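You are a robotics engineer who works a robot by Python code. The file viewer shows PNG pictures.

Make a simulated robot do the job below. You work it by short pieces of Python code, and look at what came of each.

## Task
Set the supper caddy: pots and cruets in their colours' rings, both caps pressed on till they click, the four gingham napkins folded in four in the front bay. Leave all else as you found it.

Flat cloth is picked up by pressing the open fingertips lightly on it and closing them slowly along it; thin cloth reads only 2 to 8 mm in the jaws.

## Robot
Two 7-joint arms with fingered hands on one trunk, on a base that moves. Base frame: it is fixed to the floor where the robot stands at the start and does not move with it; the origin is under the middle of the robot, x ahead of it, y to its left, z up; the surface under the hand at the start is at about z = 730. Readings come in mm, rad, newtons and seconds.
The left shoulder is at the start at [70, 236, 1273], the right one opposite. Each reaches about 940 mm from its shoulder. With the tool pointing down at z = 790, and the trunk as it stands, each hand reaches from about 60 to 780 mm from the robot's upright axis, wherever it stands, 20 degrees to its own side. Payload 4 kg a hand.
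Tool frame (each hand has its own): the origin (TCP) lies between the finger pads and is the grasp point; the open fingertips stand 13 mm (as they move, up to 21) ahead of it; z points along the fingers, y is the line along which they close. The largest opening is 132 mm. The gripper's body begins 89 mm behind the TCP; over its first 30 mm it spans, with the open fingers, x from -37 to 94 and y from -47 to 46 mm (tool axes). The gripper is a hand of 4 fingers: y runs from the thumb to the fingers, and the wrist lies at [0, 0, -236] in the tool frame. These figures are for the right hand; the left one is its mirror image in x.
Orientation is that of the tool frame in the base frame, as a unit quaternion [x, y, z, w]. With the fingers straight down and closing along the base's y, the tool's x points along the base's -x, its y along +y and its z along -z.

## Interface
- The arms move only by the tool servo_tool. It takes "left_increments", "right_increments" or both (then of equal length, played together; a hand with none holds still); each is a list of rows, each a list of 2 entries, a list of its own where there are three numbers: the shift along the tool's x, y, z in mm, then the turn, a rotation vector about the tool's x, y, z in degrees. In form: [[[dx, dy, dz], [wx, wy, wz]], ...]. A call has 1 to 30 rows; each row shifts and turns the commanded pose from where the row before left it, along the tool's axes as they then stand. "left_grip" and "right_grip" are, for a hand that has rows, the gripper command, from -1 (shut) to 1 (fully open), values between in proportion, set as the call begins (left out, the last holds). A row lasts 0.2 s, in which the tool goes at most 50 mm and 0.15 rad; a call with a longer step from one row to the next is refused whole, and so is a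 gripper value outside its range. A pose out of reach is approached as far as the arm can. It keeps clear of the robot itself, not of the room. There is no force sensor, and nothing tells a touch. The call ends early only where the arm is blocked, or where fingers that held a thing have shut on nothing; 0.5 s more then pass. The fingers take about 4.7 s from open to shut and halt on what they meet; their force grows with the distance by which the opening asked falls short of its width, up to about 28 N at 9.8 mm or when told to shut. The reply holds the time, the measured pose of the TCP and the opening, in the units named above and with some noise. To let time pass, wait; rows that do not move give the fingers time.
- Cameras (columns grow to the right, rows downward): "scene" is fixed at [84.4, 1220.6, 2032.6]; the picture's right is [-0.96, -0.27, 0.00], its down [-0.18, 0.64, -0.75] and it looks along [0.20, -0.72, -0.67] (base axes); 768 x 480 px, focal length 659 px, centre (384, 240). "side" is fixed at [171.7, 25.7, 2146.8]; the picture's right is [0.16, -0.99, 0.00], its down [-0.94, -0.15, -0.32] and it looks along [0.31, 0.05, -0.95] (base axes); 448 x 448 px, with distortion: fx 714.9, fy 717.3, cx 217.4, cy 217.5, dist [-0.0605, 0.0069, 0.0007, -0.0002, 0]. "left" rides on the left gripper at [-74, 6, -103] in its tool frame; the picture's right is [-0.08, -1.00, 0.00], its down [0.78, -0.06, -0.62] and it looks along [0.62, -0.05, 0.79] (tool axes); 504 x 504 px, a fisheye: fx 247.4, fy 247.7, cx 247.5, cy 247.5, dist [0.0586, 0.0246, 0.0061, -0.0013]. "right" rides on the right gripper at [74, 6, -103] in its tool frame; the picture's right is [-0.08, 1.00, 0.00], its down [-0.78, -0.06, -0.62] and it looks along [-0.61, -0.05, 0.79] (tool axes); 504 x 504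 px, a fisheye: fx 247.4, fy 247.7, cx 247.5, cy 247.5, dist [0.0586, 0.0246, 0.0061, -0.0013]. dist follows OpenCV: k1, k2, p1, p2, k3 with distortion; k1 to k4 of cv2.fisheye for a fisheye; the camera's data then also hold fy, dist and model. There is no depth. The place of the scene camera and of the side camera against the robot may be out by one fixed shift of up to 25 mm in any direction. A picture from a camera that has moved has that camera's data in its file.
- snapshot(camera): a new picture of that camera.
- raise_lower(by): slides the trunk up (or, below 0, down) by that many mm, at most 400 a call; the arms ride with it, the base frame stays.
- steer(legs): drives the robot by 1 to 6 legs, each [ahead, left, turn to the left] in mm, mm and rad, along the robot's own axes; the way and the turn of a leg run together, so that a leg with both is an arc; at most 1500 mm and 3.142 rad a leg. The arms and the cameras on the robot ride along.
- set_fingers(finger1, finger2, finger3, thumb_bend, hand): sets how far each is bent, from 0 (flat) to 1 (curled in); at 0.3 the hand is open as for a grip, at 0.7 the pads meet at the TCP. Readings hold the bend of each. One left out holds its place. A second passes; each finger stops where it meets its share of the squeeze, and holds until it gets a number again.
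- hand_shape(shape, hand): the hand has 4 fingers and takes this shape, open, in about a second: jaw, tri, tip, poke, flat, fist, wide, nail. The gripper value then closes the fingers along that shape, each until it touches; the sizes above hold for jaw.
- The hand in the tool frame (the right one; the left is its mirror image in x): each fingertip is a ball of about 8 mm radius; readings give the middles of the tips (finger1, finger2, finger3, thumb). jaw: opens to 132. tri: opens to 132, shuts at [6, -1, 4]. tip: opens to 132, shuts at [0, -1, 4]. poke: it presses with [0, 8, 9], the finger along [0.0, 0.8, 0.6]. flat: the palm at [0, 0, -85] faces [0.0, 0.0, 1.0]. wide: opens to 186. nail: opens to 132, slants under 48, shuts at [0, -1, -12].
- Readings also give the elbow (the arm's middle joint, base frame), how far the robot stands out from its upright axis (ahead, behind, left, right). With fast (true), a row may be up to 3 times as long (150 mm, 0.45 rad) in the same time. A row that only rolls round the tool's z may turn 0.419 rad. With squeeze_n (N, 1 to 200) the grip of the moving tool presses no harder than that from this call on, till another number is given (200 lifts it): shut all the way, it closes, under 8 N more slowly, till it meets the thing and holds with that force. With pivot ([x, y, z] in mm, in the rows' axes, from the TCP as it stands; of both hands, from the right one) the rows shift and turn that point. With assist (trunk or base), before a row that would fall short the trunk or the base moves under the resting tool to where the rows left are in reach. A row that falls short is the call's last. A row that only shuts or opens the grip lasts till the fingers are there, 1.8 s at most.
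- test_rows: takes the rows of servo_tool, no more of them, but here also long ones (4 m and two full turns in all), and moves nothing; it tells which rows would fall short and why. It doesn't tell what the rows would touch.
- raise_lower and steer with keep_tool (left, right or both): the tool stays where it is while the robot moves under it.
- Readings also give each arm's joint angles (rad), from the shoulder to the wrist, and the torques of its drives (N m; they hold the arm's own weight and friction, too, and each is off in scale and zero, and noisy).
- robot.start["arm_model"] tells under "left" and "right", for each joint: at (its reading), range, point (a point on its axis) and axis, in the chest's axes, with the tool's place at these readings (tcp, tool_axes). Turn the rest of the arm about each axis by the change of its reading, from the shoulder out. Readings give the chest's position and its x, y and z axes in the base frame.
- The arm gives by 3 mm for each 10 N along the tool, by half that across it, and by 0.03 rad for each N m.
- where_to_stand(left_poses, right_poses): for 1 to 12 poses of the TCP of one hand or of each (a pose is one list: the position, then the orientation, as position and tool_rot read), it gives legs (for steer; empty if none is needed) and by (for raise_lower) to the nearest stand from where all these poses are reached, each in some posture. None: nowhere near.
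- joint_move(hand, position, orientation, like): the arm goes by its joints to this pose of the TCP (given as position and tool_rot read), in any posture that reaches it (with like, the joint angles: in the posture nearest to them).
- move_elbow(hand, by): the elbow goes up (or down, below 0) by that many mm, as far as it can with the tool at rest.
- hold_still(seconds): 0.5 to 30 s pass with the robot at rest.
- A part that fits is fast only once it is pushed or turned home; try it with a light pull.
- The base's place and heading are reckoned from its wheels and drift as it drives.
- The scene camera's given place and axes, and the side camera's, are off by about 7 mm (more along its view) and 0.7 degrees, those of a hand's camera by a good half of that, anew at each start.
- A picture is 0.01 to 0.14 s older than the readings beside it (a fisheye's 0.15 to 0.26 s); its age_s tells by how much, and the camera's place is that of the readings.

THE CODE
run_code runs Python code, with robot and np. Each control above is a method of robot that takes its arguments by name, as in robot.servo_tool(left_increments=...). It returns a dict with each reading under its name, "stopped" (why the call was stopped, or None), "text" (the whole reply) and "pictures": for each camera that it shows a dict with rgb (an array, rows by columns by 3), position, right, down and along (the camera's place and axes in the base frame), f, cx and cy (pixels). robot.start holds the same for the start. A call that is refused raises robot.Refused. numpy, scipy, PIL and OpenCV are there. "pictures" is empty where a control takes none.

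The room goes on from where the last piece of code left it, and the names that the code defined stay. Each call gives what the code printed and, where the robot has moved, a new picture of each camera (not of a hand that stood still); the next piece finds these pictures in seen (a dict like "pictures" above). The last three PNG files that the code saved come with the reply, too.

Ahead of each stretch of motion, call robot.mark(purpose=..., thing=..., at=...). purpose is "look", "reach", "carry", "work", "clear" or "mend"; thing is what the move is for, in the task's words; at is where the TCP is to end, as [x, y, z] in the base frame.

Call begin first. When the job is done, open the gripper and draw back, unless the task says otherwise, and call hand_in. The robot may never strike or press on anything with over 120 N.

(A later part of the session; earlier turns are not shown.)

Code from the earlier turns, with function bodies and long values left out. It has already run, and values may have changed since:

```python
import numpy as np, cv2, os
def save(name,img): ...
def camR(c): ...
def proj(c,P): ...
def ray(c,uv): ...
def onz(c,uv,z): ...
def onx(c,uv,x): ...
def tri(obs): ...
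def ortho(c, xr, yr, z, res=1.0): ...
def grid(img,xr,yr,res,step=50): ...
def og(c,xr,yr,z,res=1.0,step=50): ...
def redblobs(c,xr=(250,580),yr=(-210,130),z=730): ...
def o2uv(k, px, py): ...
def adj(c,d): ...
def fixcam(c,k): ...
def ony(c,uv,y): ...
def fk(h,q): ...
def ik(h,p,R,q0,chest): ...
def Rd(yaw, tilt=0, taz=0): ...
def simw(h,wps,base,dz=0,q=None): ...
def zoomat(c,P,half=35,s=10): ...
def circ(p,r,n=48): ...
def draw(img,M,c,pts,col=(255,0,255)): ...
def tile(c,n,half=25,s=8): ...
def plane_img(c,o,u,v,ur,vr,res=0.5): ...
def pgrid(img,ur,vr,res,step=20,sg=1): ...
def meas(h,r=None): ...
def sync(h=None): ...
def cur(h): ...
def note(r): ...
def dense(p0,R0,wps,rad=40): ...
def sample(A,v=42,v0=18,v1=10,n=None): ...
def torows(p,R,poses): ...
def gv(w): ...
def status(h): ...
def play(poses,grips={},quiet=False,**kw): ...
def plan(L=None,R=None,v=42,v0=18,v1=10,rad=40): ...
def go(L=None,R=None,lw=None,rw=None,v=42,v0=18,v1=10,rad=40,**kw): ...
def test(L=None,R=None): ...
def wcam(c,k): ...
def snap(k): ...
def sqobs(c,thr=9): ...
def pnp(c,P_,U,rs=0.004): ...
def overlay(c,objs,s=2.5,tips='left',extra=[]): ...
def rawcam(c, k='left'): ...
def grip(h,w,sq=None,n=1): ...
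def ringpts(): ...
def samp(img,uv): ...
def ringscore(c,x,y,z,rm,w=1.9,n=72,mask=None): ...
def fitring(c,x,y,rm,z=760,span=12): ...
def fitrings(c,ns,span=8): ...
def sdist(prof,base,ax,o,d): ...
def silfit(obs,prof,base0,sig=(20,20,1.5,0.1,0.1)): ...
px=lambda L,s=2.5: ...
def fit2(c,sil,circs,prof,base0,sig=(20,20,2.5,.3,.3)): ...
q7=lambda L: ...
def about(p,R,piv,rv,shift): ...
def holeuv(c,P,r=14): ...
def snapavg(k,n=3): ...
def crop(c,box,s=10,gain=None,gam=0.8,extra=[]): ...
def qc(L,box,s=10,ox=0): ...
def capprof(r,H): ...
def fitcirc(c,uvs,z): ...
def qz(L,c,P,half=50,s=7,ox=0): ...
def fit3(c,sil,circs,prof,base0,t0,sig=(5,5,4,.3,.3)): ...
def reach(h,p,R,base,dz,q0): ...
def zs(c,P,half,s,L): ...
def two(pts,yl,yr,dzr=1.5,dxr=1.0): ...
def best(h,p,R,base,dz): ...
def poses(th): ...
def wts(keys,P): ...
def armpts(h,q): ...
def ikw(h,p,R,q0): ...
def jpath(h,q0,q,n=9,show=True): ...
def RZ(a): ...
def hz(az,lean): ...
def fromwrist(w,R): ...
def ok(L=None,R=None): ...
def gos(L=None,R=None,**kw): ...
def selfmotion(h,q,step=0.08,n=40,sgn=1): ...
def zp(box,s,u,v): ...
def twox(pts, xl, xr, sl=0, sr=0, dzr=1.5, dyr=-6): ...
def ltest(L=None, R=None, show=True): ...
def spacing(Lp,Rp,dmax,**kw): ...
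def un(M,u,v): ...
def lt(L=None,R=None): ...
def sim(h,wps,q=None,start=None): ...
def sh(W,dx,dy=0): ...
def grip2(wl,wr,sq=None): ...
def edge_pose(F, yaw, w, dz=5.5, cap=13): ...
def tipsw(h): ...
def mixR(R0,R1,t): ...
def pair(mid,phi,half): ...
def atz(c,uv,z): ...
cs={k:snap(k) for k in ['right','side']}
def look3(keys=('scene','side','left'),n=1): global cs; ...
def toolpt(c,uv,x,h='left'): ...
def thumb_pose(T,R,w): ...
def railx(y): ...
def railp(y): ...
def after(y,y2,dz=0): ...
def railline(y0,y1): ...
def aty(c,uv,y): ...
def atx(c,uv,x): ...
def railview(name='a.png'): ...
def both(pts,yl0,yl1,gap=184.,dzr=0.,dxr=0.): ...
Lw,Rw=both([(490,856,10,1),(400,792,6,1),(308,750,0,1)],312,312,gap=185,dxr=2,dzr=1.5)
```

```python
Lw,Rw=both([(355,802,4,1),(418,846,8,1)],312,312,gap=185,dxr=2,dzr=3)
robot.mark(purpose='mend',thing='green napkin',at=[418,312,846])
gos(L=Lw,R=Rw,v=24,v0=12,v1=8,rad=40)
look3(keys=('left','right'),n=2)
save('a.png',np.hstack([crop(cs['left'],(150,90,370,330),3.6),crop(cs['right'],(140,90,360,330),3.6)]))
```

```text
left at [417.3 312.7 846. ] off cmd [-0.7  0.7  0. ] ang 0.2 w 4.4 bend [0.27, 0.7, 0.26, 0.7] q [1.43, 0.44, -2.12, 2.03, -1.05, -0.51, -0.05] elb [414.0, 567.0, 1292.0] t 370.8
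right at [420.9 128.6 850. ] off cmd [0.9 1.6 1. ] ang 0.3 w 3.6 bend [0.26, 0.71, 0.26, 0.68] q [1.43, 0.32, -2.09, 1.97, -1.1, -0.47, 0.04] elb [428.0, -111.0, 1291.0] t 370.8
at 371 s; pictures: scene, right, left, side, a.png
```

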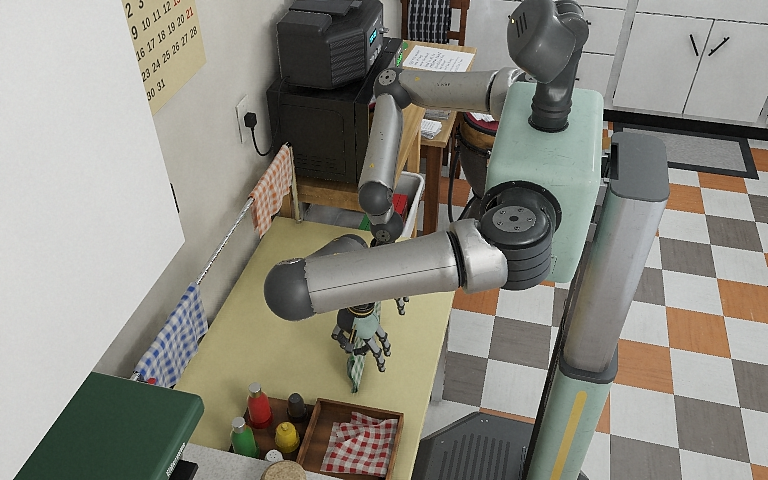

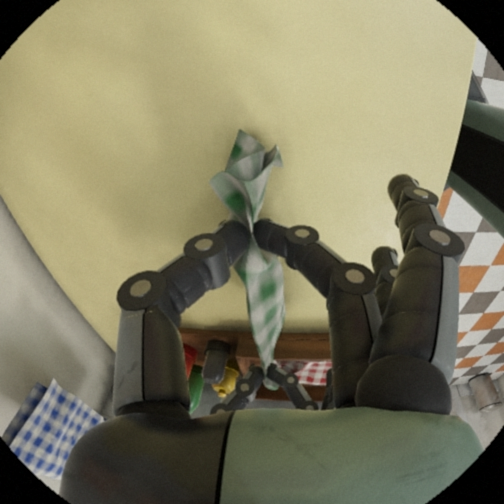

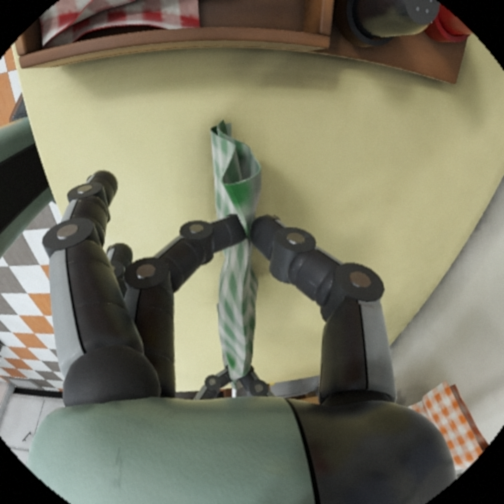

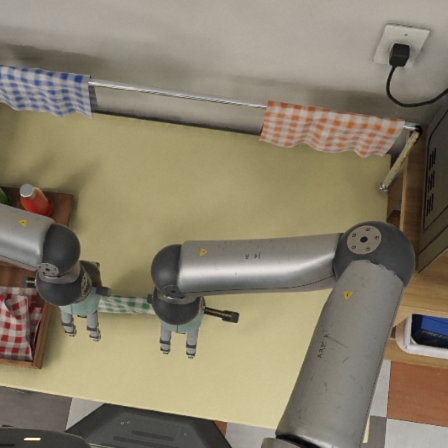

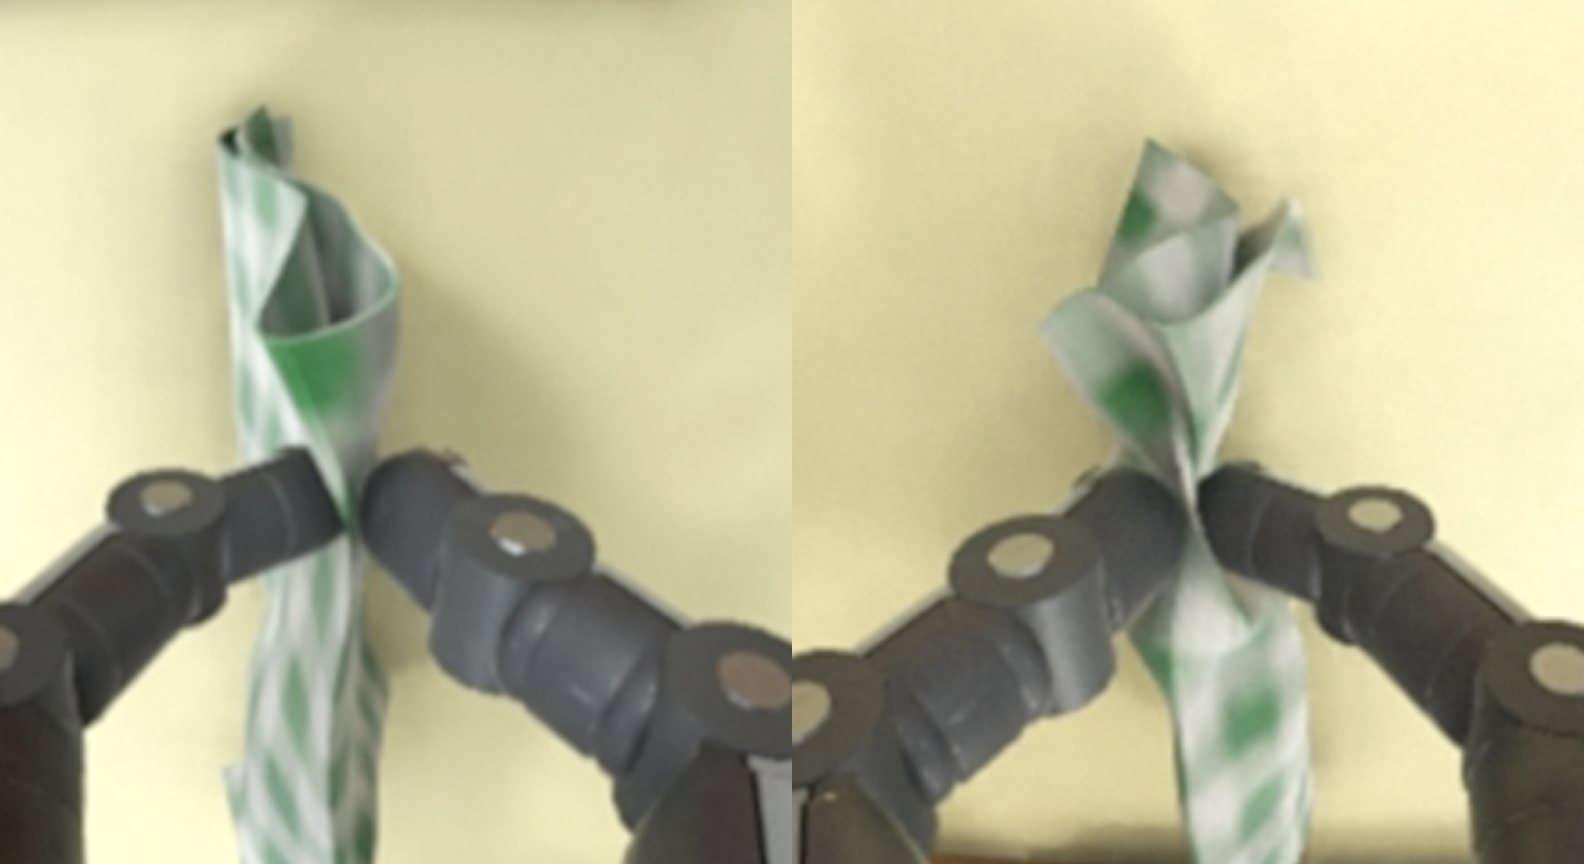

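```python
Lw,Rw=both([(382,843,8,1)],312,312,gap=185,dxr=0,dzr=2)
robot.mark(purpose='work',thing='green napkin',at=[382,312,843])
gos(L=Lw,R=Rw,v=14,v0=10,v1=8)
look3(keys=('left','right'),n=2)
save('a.png',np.hstack([crop(cs['left'],(150,90,370,330),3.6),crop(cs['right'],(140,90,360,330),3.6)]))
```

```text
left at [381.3 312.4 842.6] off cmd [-0.7  0.4 -0.4] ang 0.2 w 4.4 bend [0.27, 0.7, 0.26, 0.7] q [1.4, 0.43, -2.13, 2.1, -1.08, -0.59, 0.04] elb [413.0, 563.0, 1281.0] t 372.7
right at [383.1 127.8 845.4] off cmd [1.1 0.8 0.4] ang 0.3 w 3.6 bend [0.26, 0.71, 0.26, 0.68] q [1.4, 0.3, -2.1, 2.05, -1.14, -0.55, 0.14] elb [427.0, -105.0, 1279.0] t 372.7
at 373 s; pictures: scene, right, left, side, a.png
```

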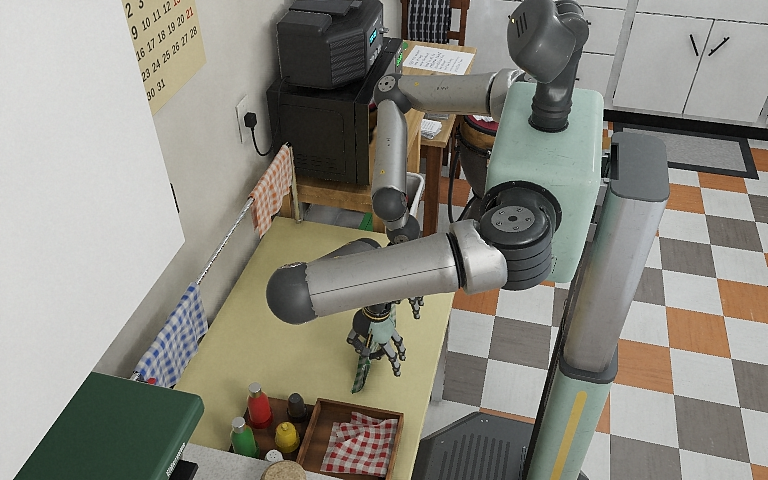

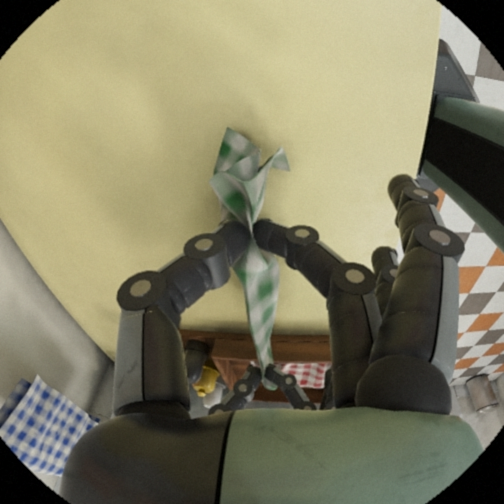

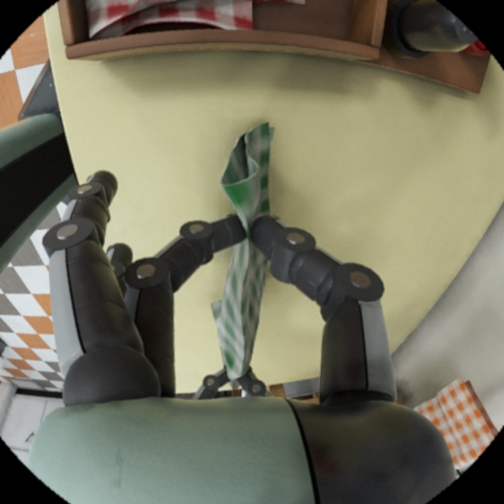

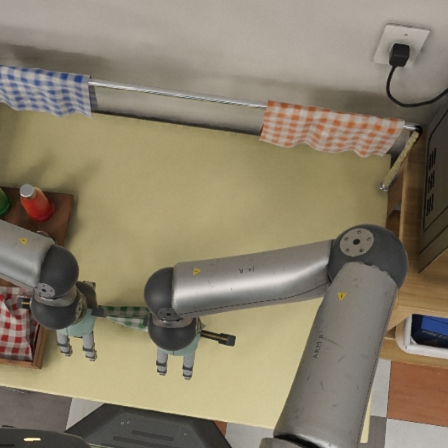

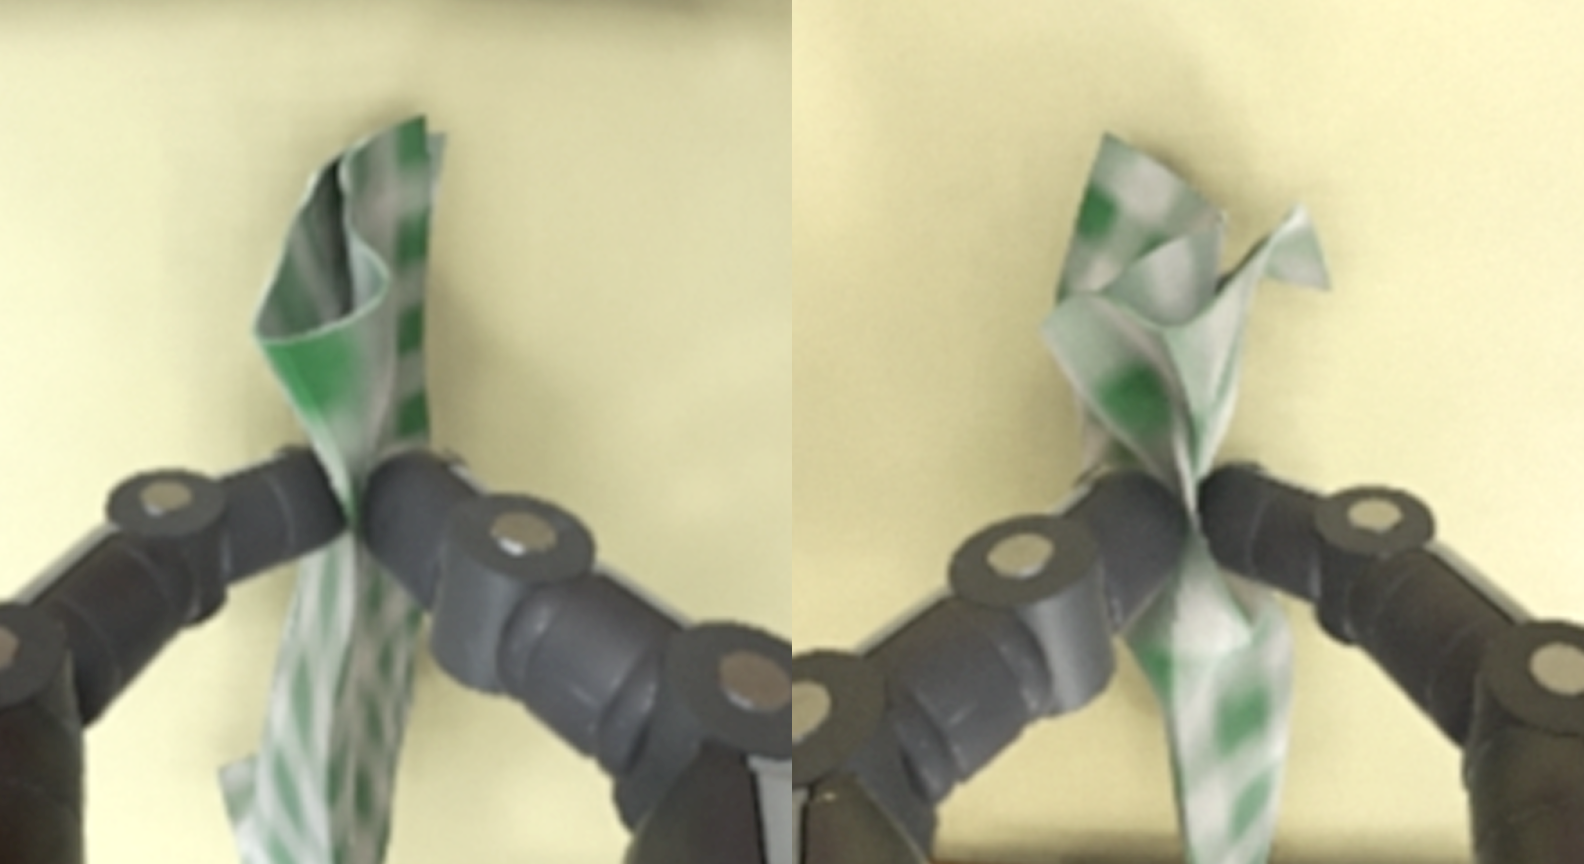

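```python
Lw,Rw=both([(345,826,6,1),(308,785,3,1),(292,750,0,1)],312,314,gap=185,dxr=0,dzr=2)
robot.mark(purpose='work',thing='green napkin',at=[292,314,750])
gos(L=Lw,R=Rw,v=20,v0=12,v1=8)
look3(keys=('left','right','side'),n=3)
save('a.png',np.hstack([crop(cs['left'],(210,120,450,320),3.3),crop(cs['right'],(40,120,290,320),3.3)]))
save('b.png',np.hstack([og(cs[k],(240,480),(60,400),730,0.65,20) for k in ('left','right','side')]))
```

```text
left at [291.3 314.  749.4] off cmd [-0.7  0.  -0.6] ang 0.3 w 4.4 bend [0.27, 0.7, 0.26, 0.7] q [1.13, 0.42, -2.18, 1.96, -0.94, -0.66, -0.12] elb [383.0, 561.0, 1198.0] t 374.8
right at [292.7 130.5 752.1] off cmd [0.7 1.5 0.1] ang 0.2 w 3.6 bend [0.26, 0.71, 0.26, 0.68] q [1.17, 0.26, -2.22, 1.92, -0.96, -0.61, 0.03] elb [403.0, -92.0, 1202.0] t 374.8
at 375 s; pictures: scene, right, left, side, a.png, b.png
```

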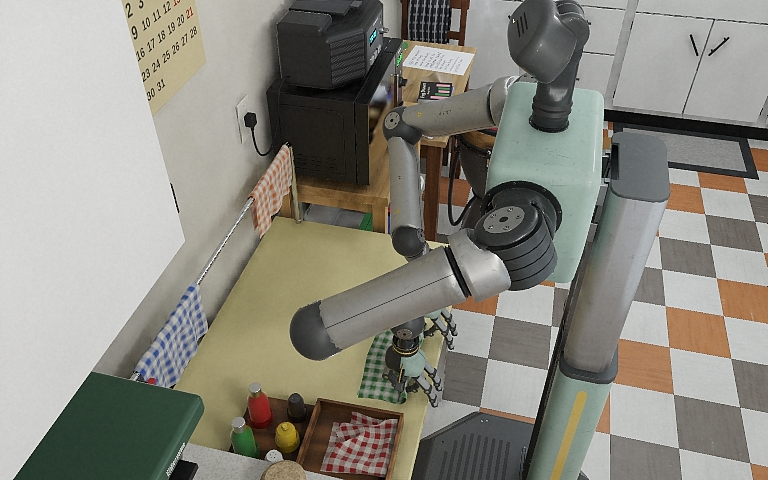

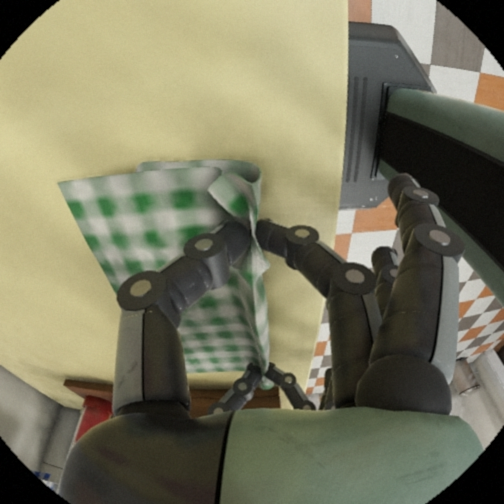

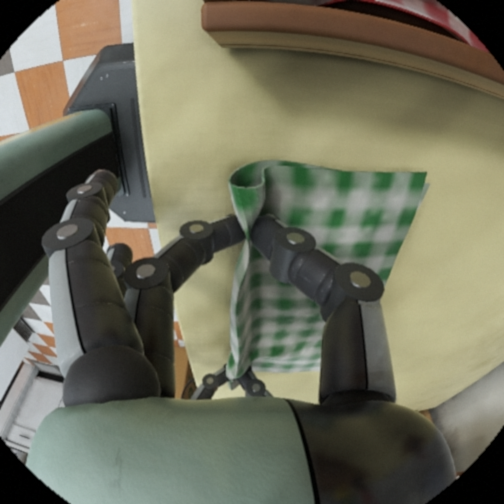

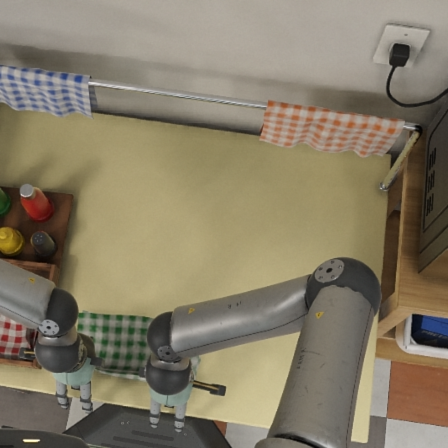

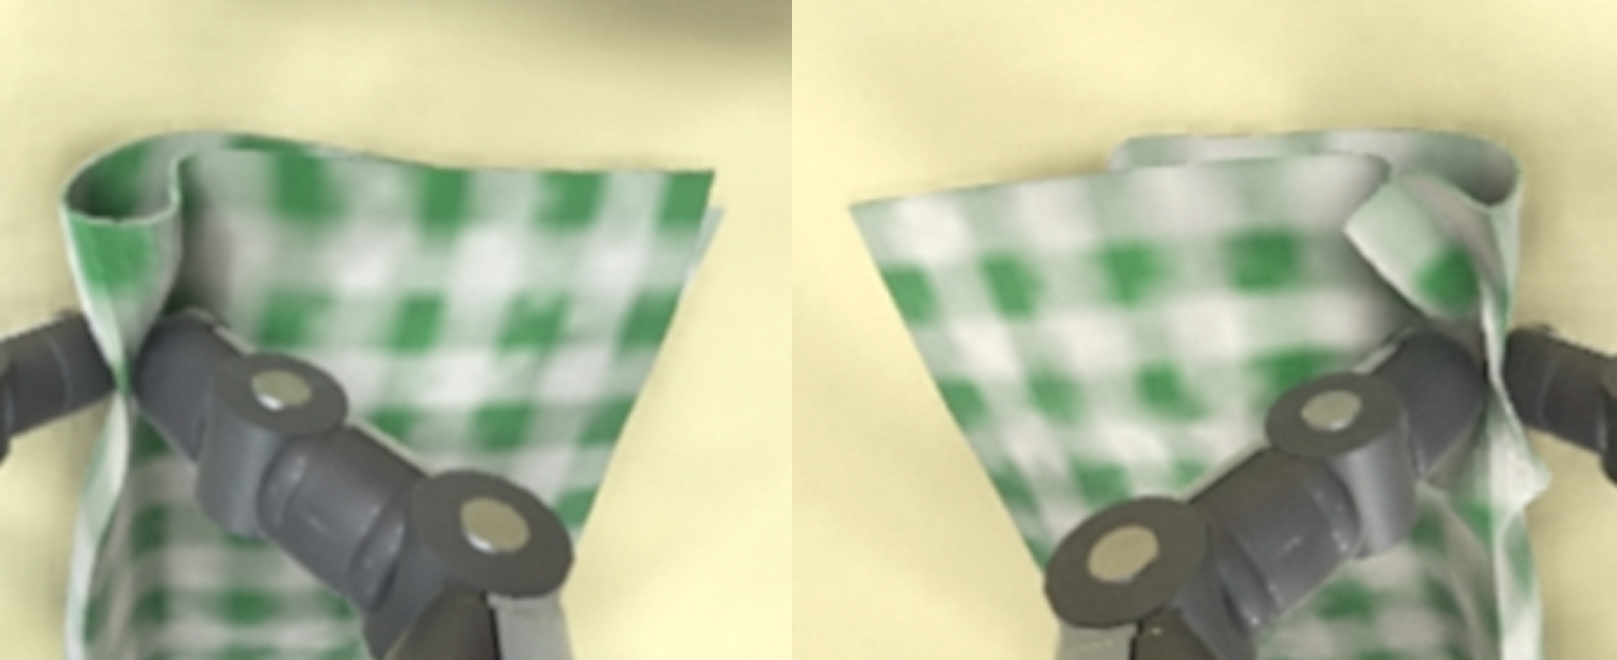

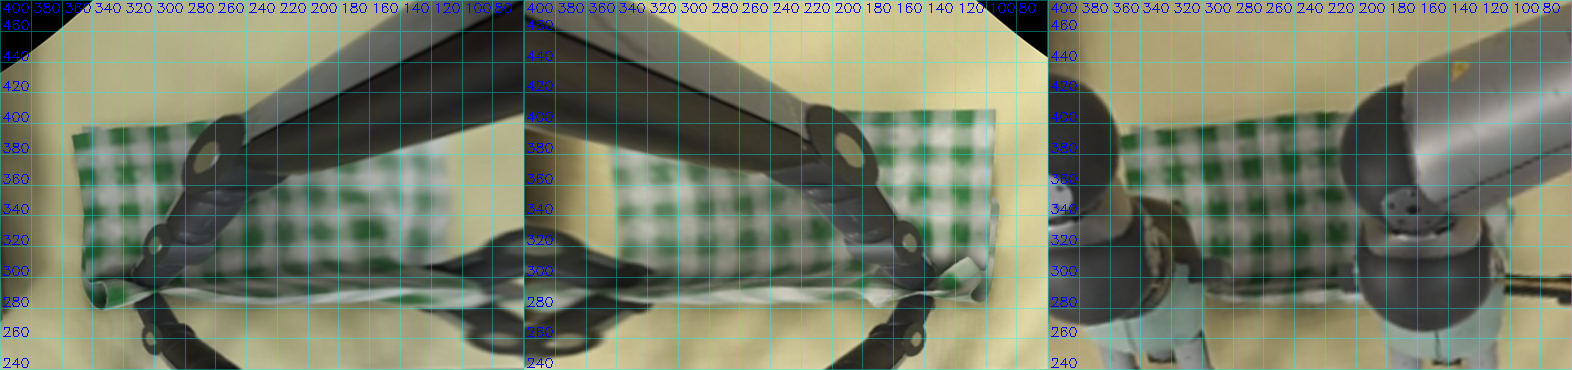

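```python
robot.mark(purpose='clear',thing='green napkin',at=[284,314,752])
Lw,Rw=both([(284,752,0,1)],314,314,gap=185,dxr=0,dzr=2)
play(plan(Lw,Rw,v=3,v0=3,v1=3),{'left':gv(16),'right':gv(16)},quiet=True)
Re=Rd(180,1.1,270)
robot.mark(purpose='reach',thing='green napkin',at=[335,326,785])
Lw=[((276,314,775),Rd(92)),((305,318,805),Rd(135)),((335,326,785),Rd(180))]
Rw=[((276,129,777),Rd(90)),((310,110,815),Rd(90,5,0))]
gos(L=Lw,R=Rw,lw=44,v=40,v0=14,v1=10,rad=25)
look3(keys=('left','right','side'),n=3)
save('a.png',cv2.resize(cs['left']['rgb'],None,fx=2,fy=2,interpolation=cv2.INTER_CUBIC))
save('b.png',np.hstack([og(cs[k],(240,440),(80,420),730,0.65,20) for k in ('left','right','side')]))
tipsw('left')
```

```text
left at [335.1 326.3 784.9] off cmd [ 0.1  0.3 -0.1] ang 0.3 w 43.2 bend [0.01, 0.57, 0.01, 0.57] q [1.07, 0.56, -1.91, 1.98, -1.16, -0.62, 1.37] elb [361.0, 601.0, 1195.0] t 379.5
right at [310.8 111.7 815.8] off cmd [0.8 1.7 0.8] ang 0.3 w 16.0 bend [0.02, 0.65, 0.02, 0.65] q [1.29, 0.31, -2.17, 2.12, -1.11, -0.66, 0.19] elb [416.0, -110.0, 1242.0] t 379.5
tool [ 0.  30.   5.3] [ -0.1 -31.7   4.2] world F [335.2 296.3 779.5] T [334.9 358.  780.8]
at 380 s; pictures: scene, right, left, side, a.png, b.png
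```

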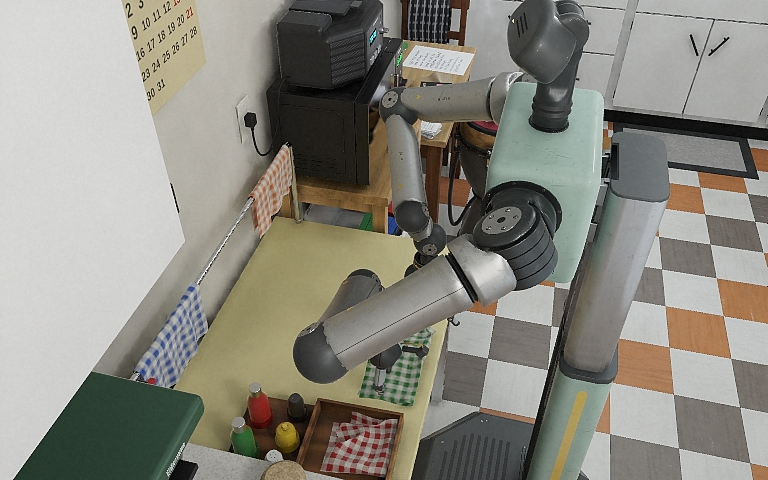

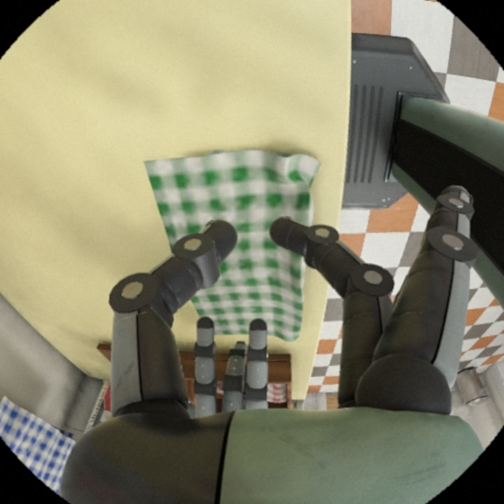

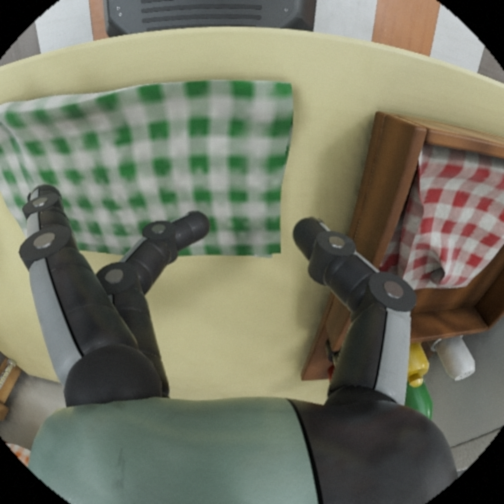

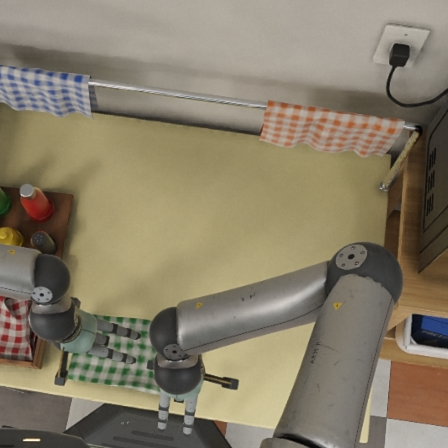

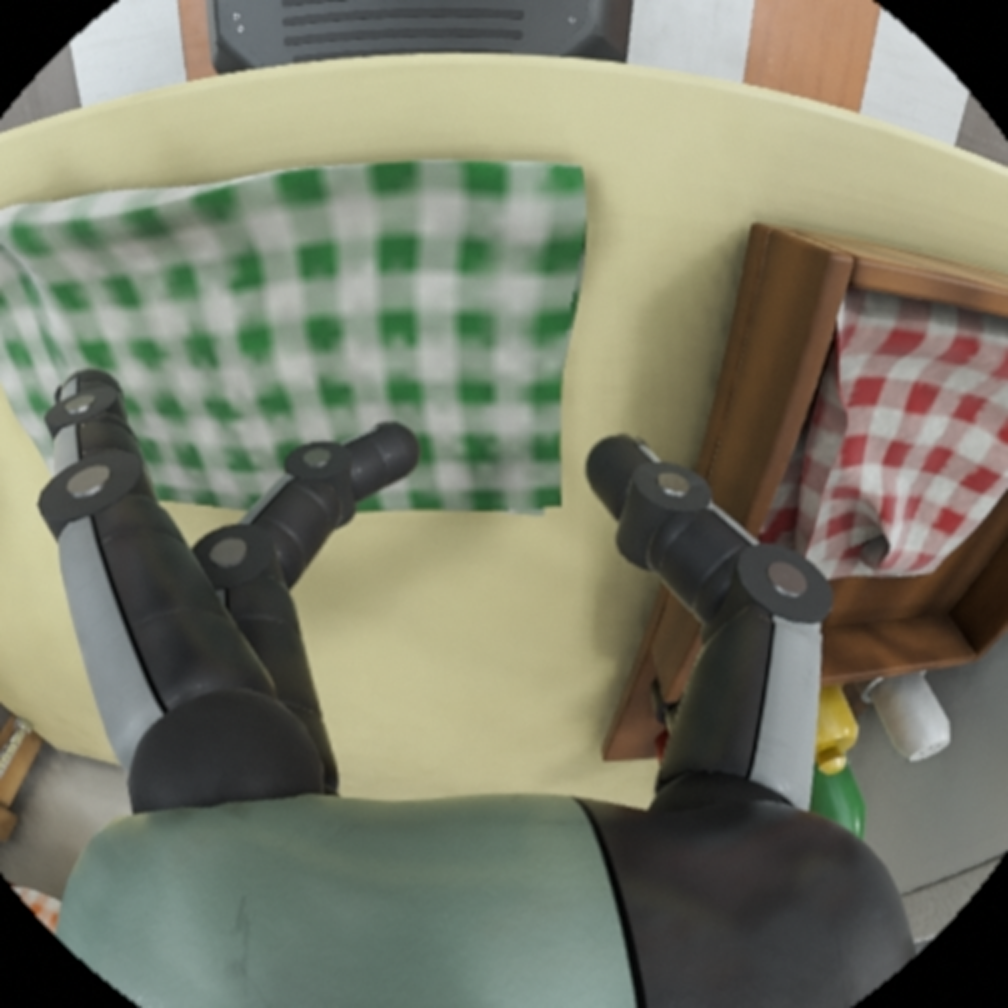

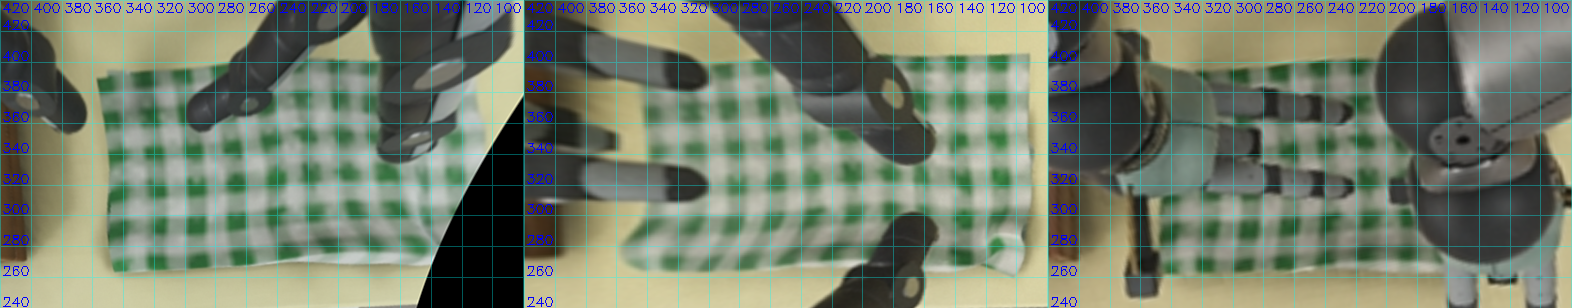

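```python
def endpinch(x,yend,z=737.8,out=10.5):
    y=yend+out-31.6
    Re=Rd(180,1.1,270)
    gos(L=[((x,y,z+14),Re),((x,y,z),Re)],v=16,v0=10,v1=4)
    tipsw('left')
    ys=[3.5,7,10,13,16,19,21,22,22]
    play({'left':[(np.array([x,y-d,z]),Re) for d in ys]},{'left':-1},squeeze_n=20)
    tipsw('left')
robot.mark(purpose='reach',thing='green napkin',at=[326,307,738])
endpinch(326,350)
look3(keys=('left','right'),n=2)
save('a.png',crop(cs['left'],(100,60,400,330),3.6))
save('b.png',crop(cs['right'],(130,130,350,410),3.6))
```

```text
left at [325.8 329.2 742.7] off cmd [-0.2  0.3  4.9] ang 0.6 w 44.8 bend [0.01, 0.57, 0.01, 0.56] q [0.99, 0.56, -1.94, 1.88, -1.01, -0.67, 1.22] elb [346.0, 603.0, 1174.0] t 380.7
tool [-0.6 28.9  5.3] [ -0.1 -31.3   3. ] world F [325.3 300.2 737.7] T [325.6 360.5 739.4]
left at [326.7 305.8 742. ] off cmd [ 0.7 -1.1  4.2] ang 0.5 w 31.2 bend [0.01, 0.72, 0.01, 0.5] q [0.98, 0.5, -1.92, 1.85, -1.05, -0.67, 1.26] elb [353.0, 582.0, 1165.0] t 382.9
tool [-0.2  1.9  4. ] [ -0.4 -45.2   2.8] world F [326.5 303.9 738. ] T [326.2 351.  738.7]
at 383 s; pictures: scene, left, side, a.png, b.png
```

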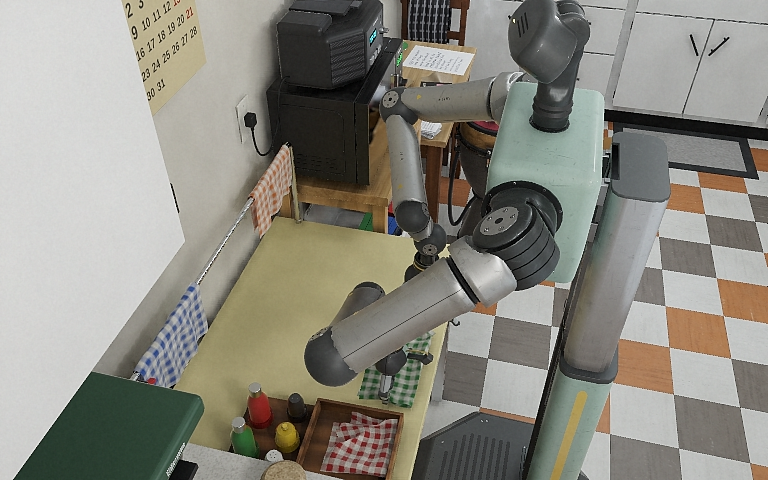

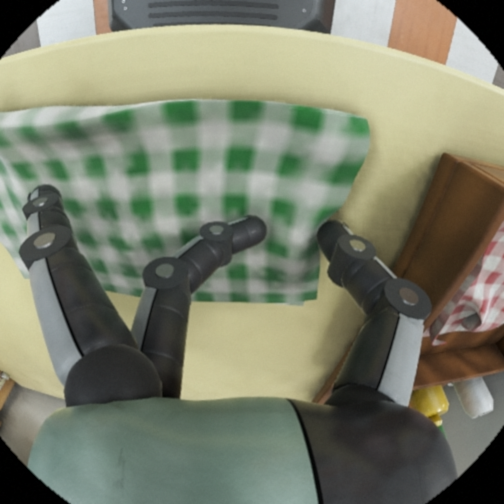

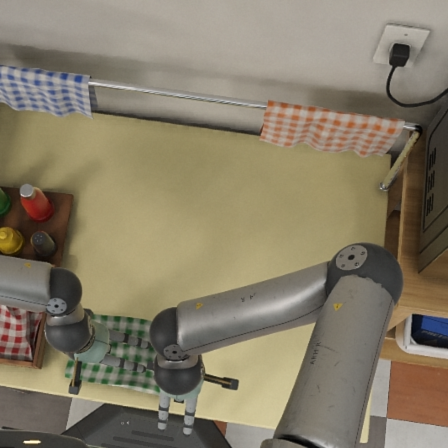

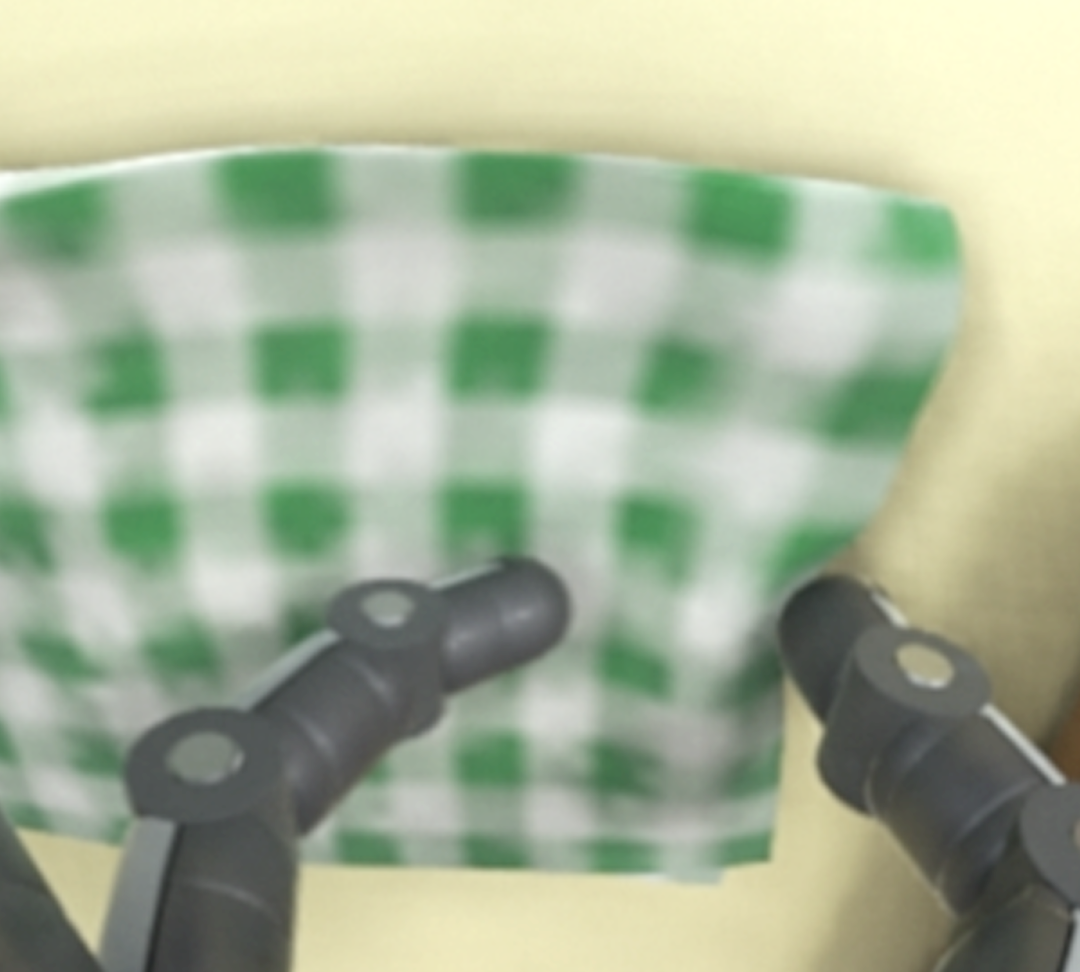

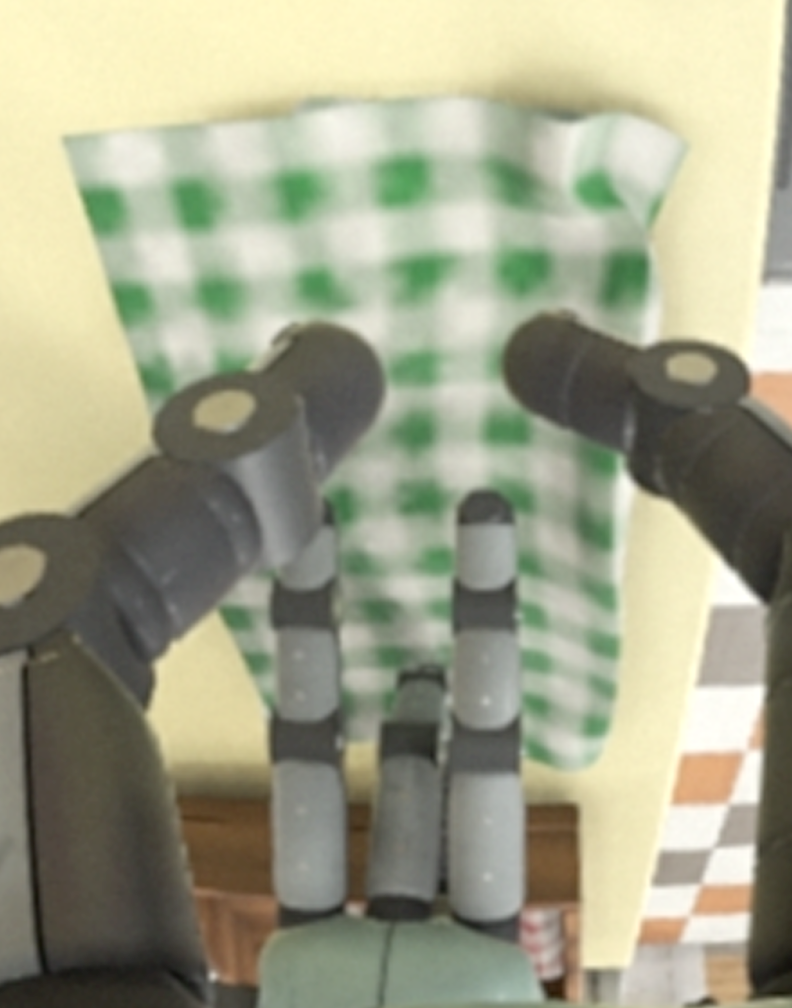

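```python
p,R=cur('left')
robot.mark(purpose='reach',thing='green napkin',at=[326,309,740])
play({'left':[(p+[0,1,1.0],R),(p+[0,2,1.8],R)]+[(p+[0,2,1.8],R)]*5},{'left':-1},squeeze_n=200)
tipsw('left')
look3(keys=('left','right'),n=2)
save('a.png',crop(cs['left'],(100,60,400,330),3.6))
```

```text
left at [326.8 308.6 742. ] off cmd [ 0.8 -0.3  2.4] ang 0.4 w 16.0 bend [0.27, 0.81, 0.17, 0.55] q [0.98, 0.5, -1.92, 1.85, -1.05, -0.67, 1.26] elb [351.0, 585.0, 1166.0] t 384.9
tool [  0.8 -16.8  -5.2] [  0.6 -32.    2. ] world F [327.6 325.5 747. ] T [327.3 340.6 739.6]
at 385 s; pictures: scene, left, side, a.png
```

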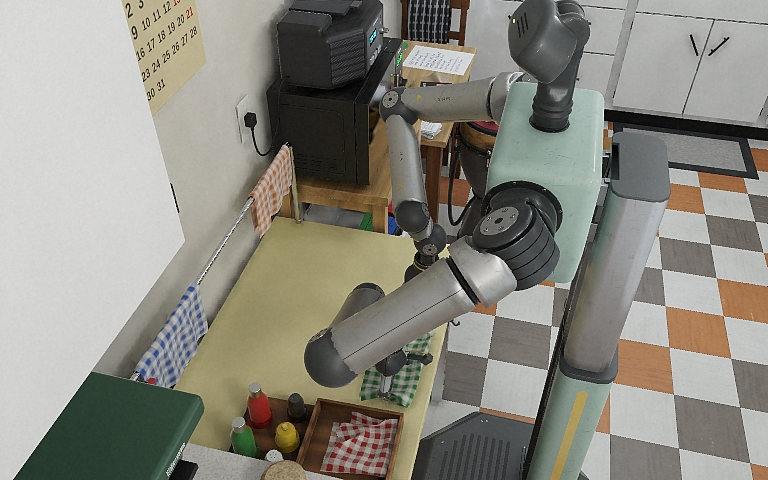

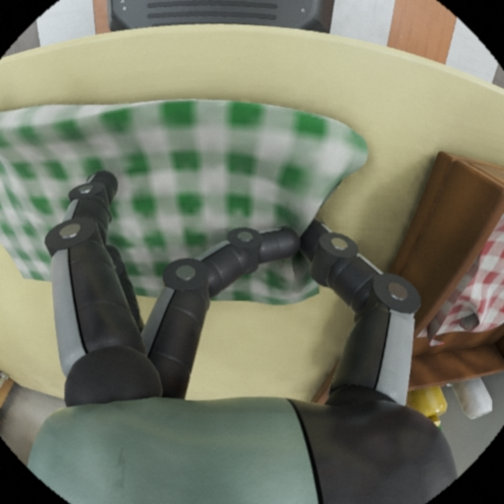

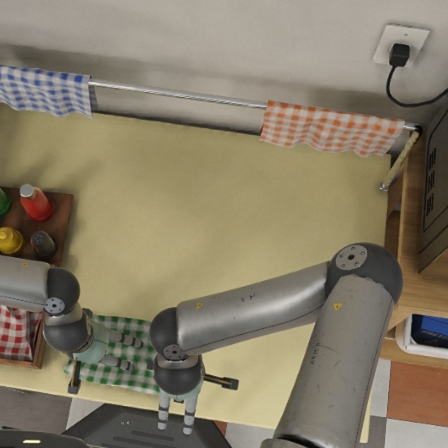

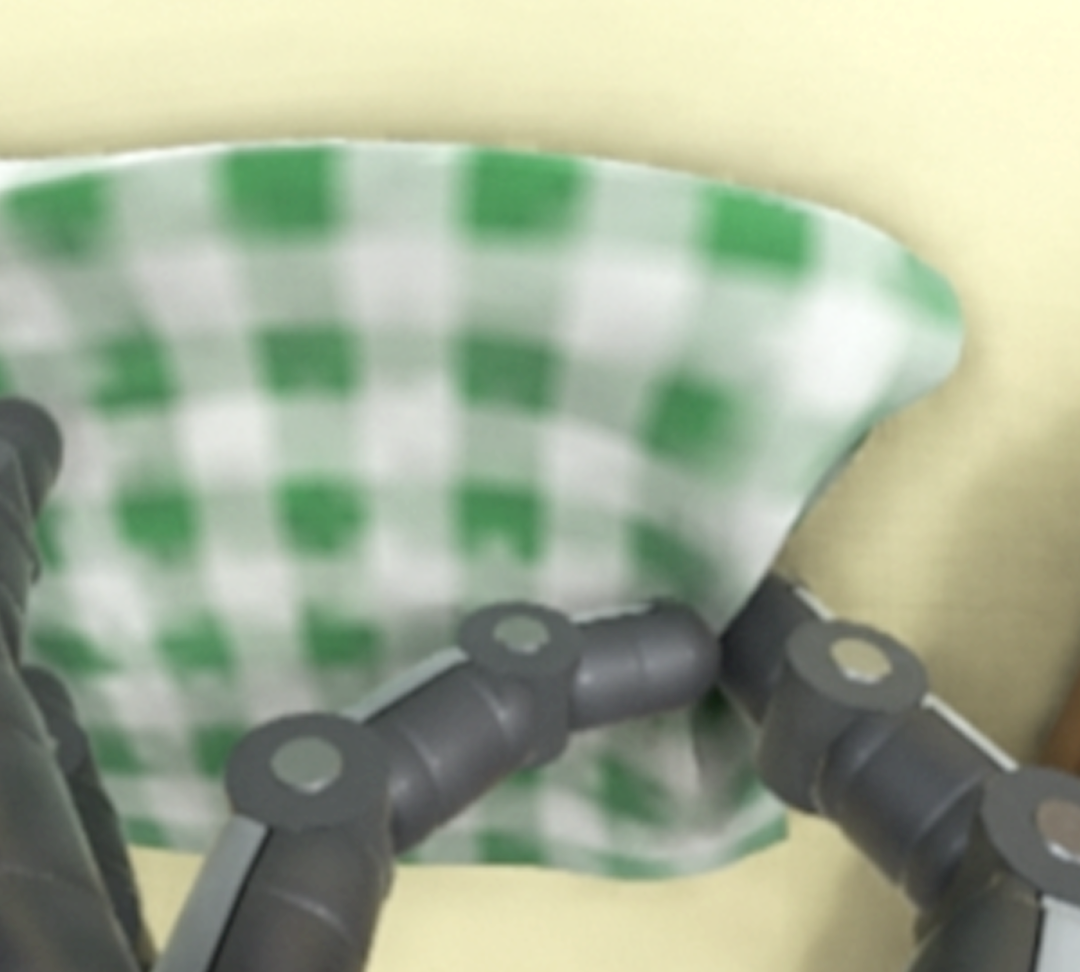

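```python
look3(keys=('left','scene'),n=6)
save('a.png',crop(cs['left'],(240,130,400,320),6))
save('b.png',crop(cs['scene'],(350,365,425,415),14))
```

```text
at 385 s; pictures: a.png, b.png
```

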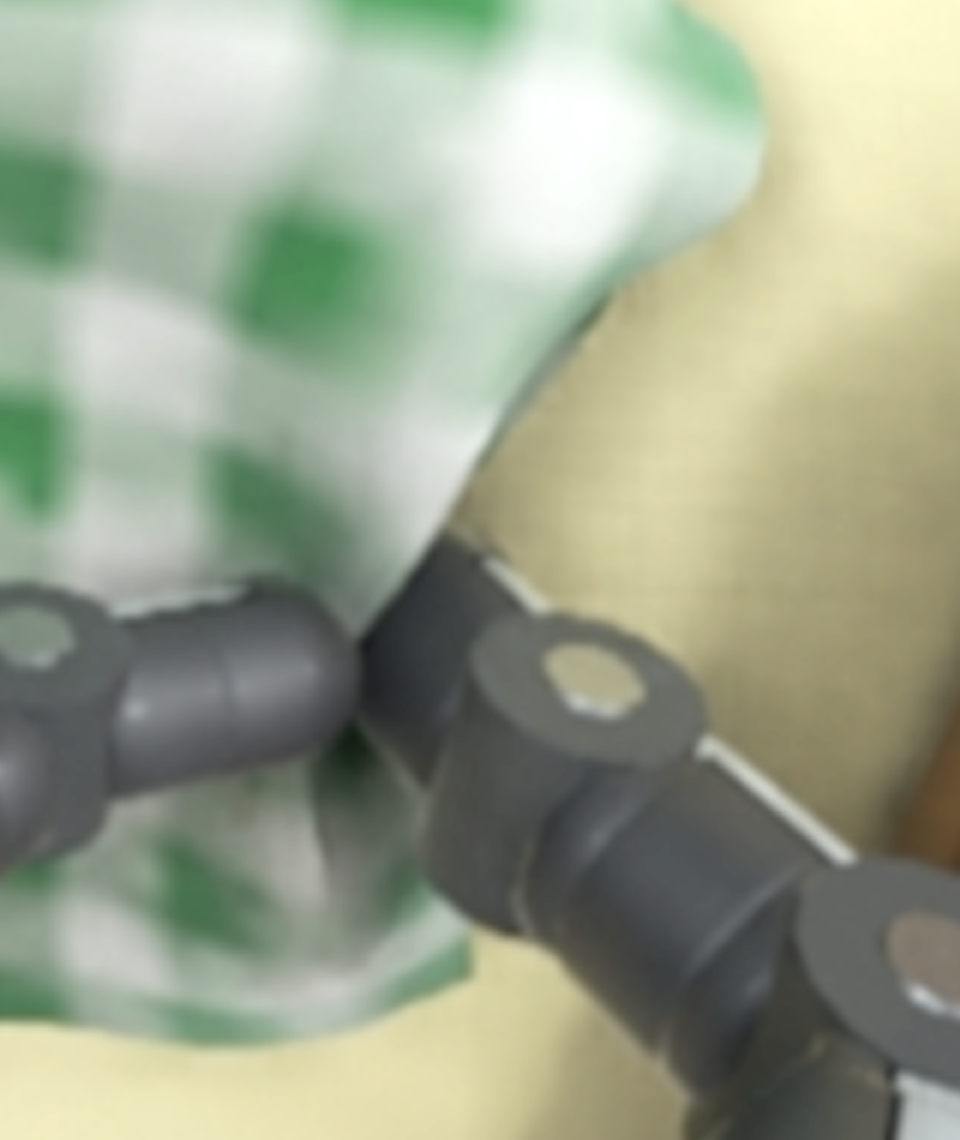

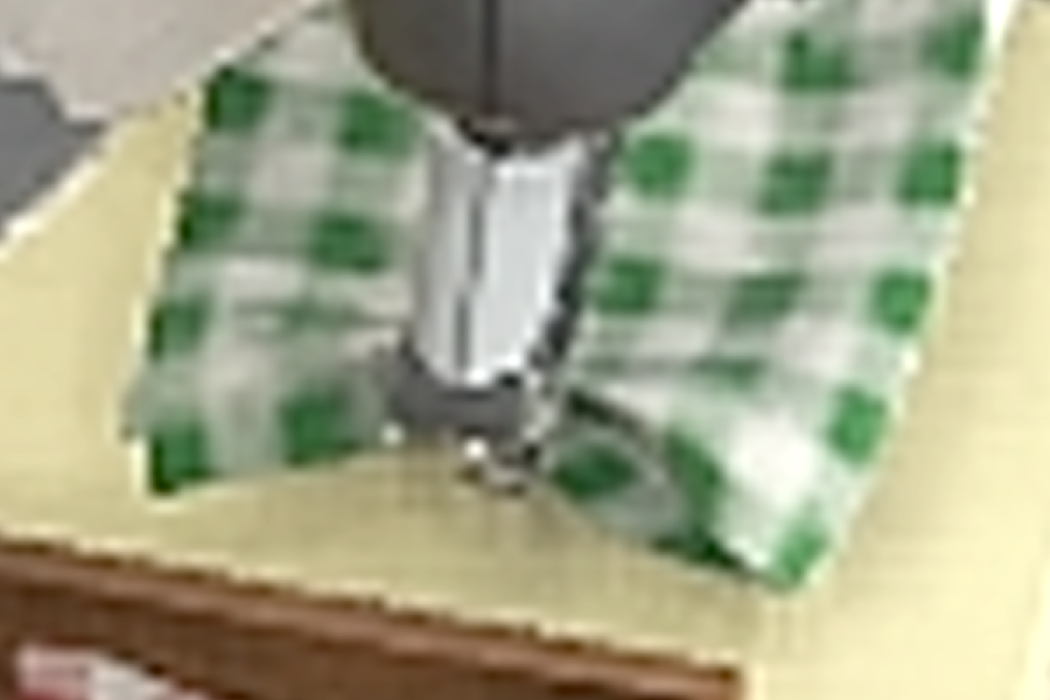

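```python
robot.mark(purpose='mend',thing='green napkin',at=[326,313,741])
R5=Rd(180,6,270); R0=Rd(180,0.2,270)
p,R=cur('left')
rows=[(np.array([326,311,743.5]),mixR(R,R5,0.5)),(np.array([326,314,746.]),R5)]+[(np.array([326,315,746.]),R5)]*7
play({'left':rows},{'left':gv(40)}); tipsw('left')
play({'left':[(np.array([326,315,743.]),mixR(R5,R0,0.6)),(np.array([326,315,740.3]),R0)]}); tipsw('left')
look3(keys=('left','scene'),n=3)
save('a.png',crop(cs['left'],(100,60,400,330),3.6))
save('b.png',crop(cs['scene'],(350,365,425,415),14))
```

```text
left at [325.6 314.9 745.8] off cmd [-0.4 -0.1 -0.2] ang 0.3 w 39.6 bend [0.0, 0.58, 0.03, 0.58] q [0.99, 0.61, -1.95, 1.91, -0.89, -0.64, 1.13] elb [339.0, 618.0, 1178.0] t 386.8
tool [ 0.3 28.   4.3] [  0.3 -28.6   3.5] world F [326.  286.6 744.4] T [325.8 343.  739.4]
left at [325.9 313.8 742.7] off cmd [-0.1 -1.2  2.4] ang 0.2 w 40.4 bend [0.0, 0.58, 0.03, 0.58] q [0.99, 0.51, -1.94, 1.86, -1.04, -0.66, 1.26] elb [352.0, 588.0, 1170.0] t 387.7
tool [ 0.7 27.5  5.8] [  0.3 -28.6   3.5] world F [326.6 286.3 737.1] T [326.1 342.4 739. ]
at 388 s; pictures: scene, left, side, a.png, b.png
```

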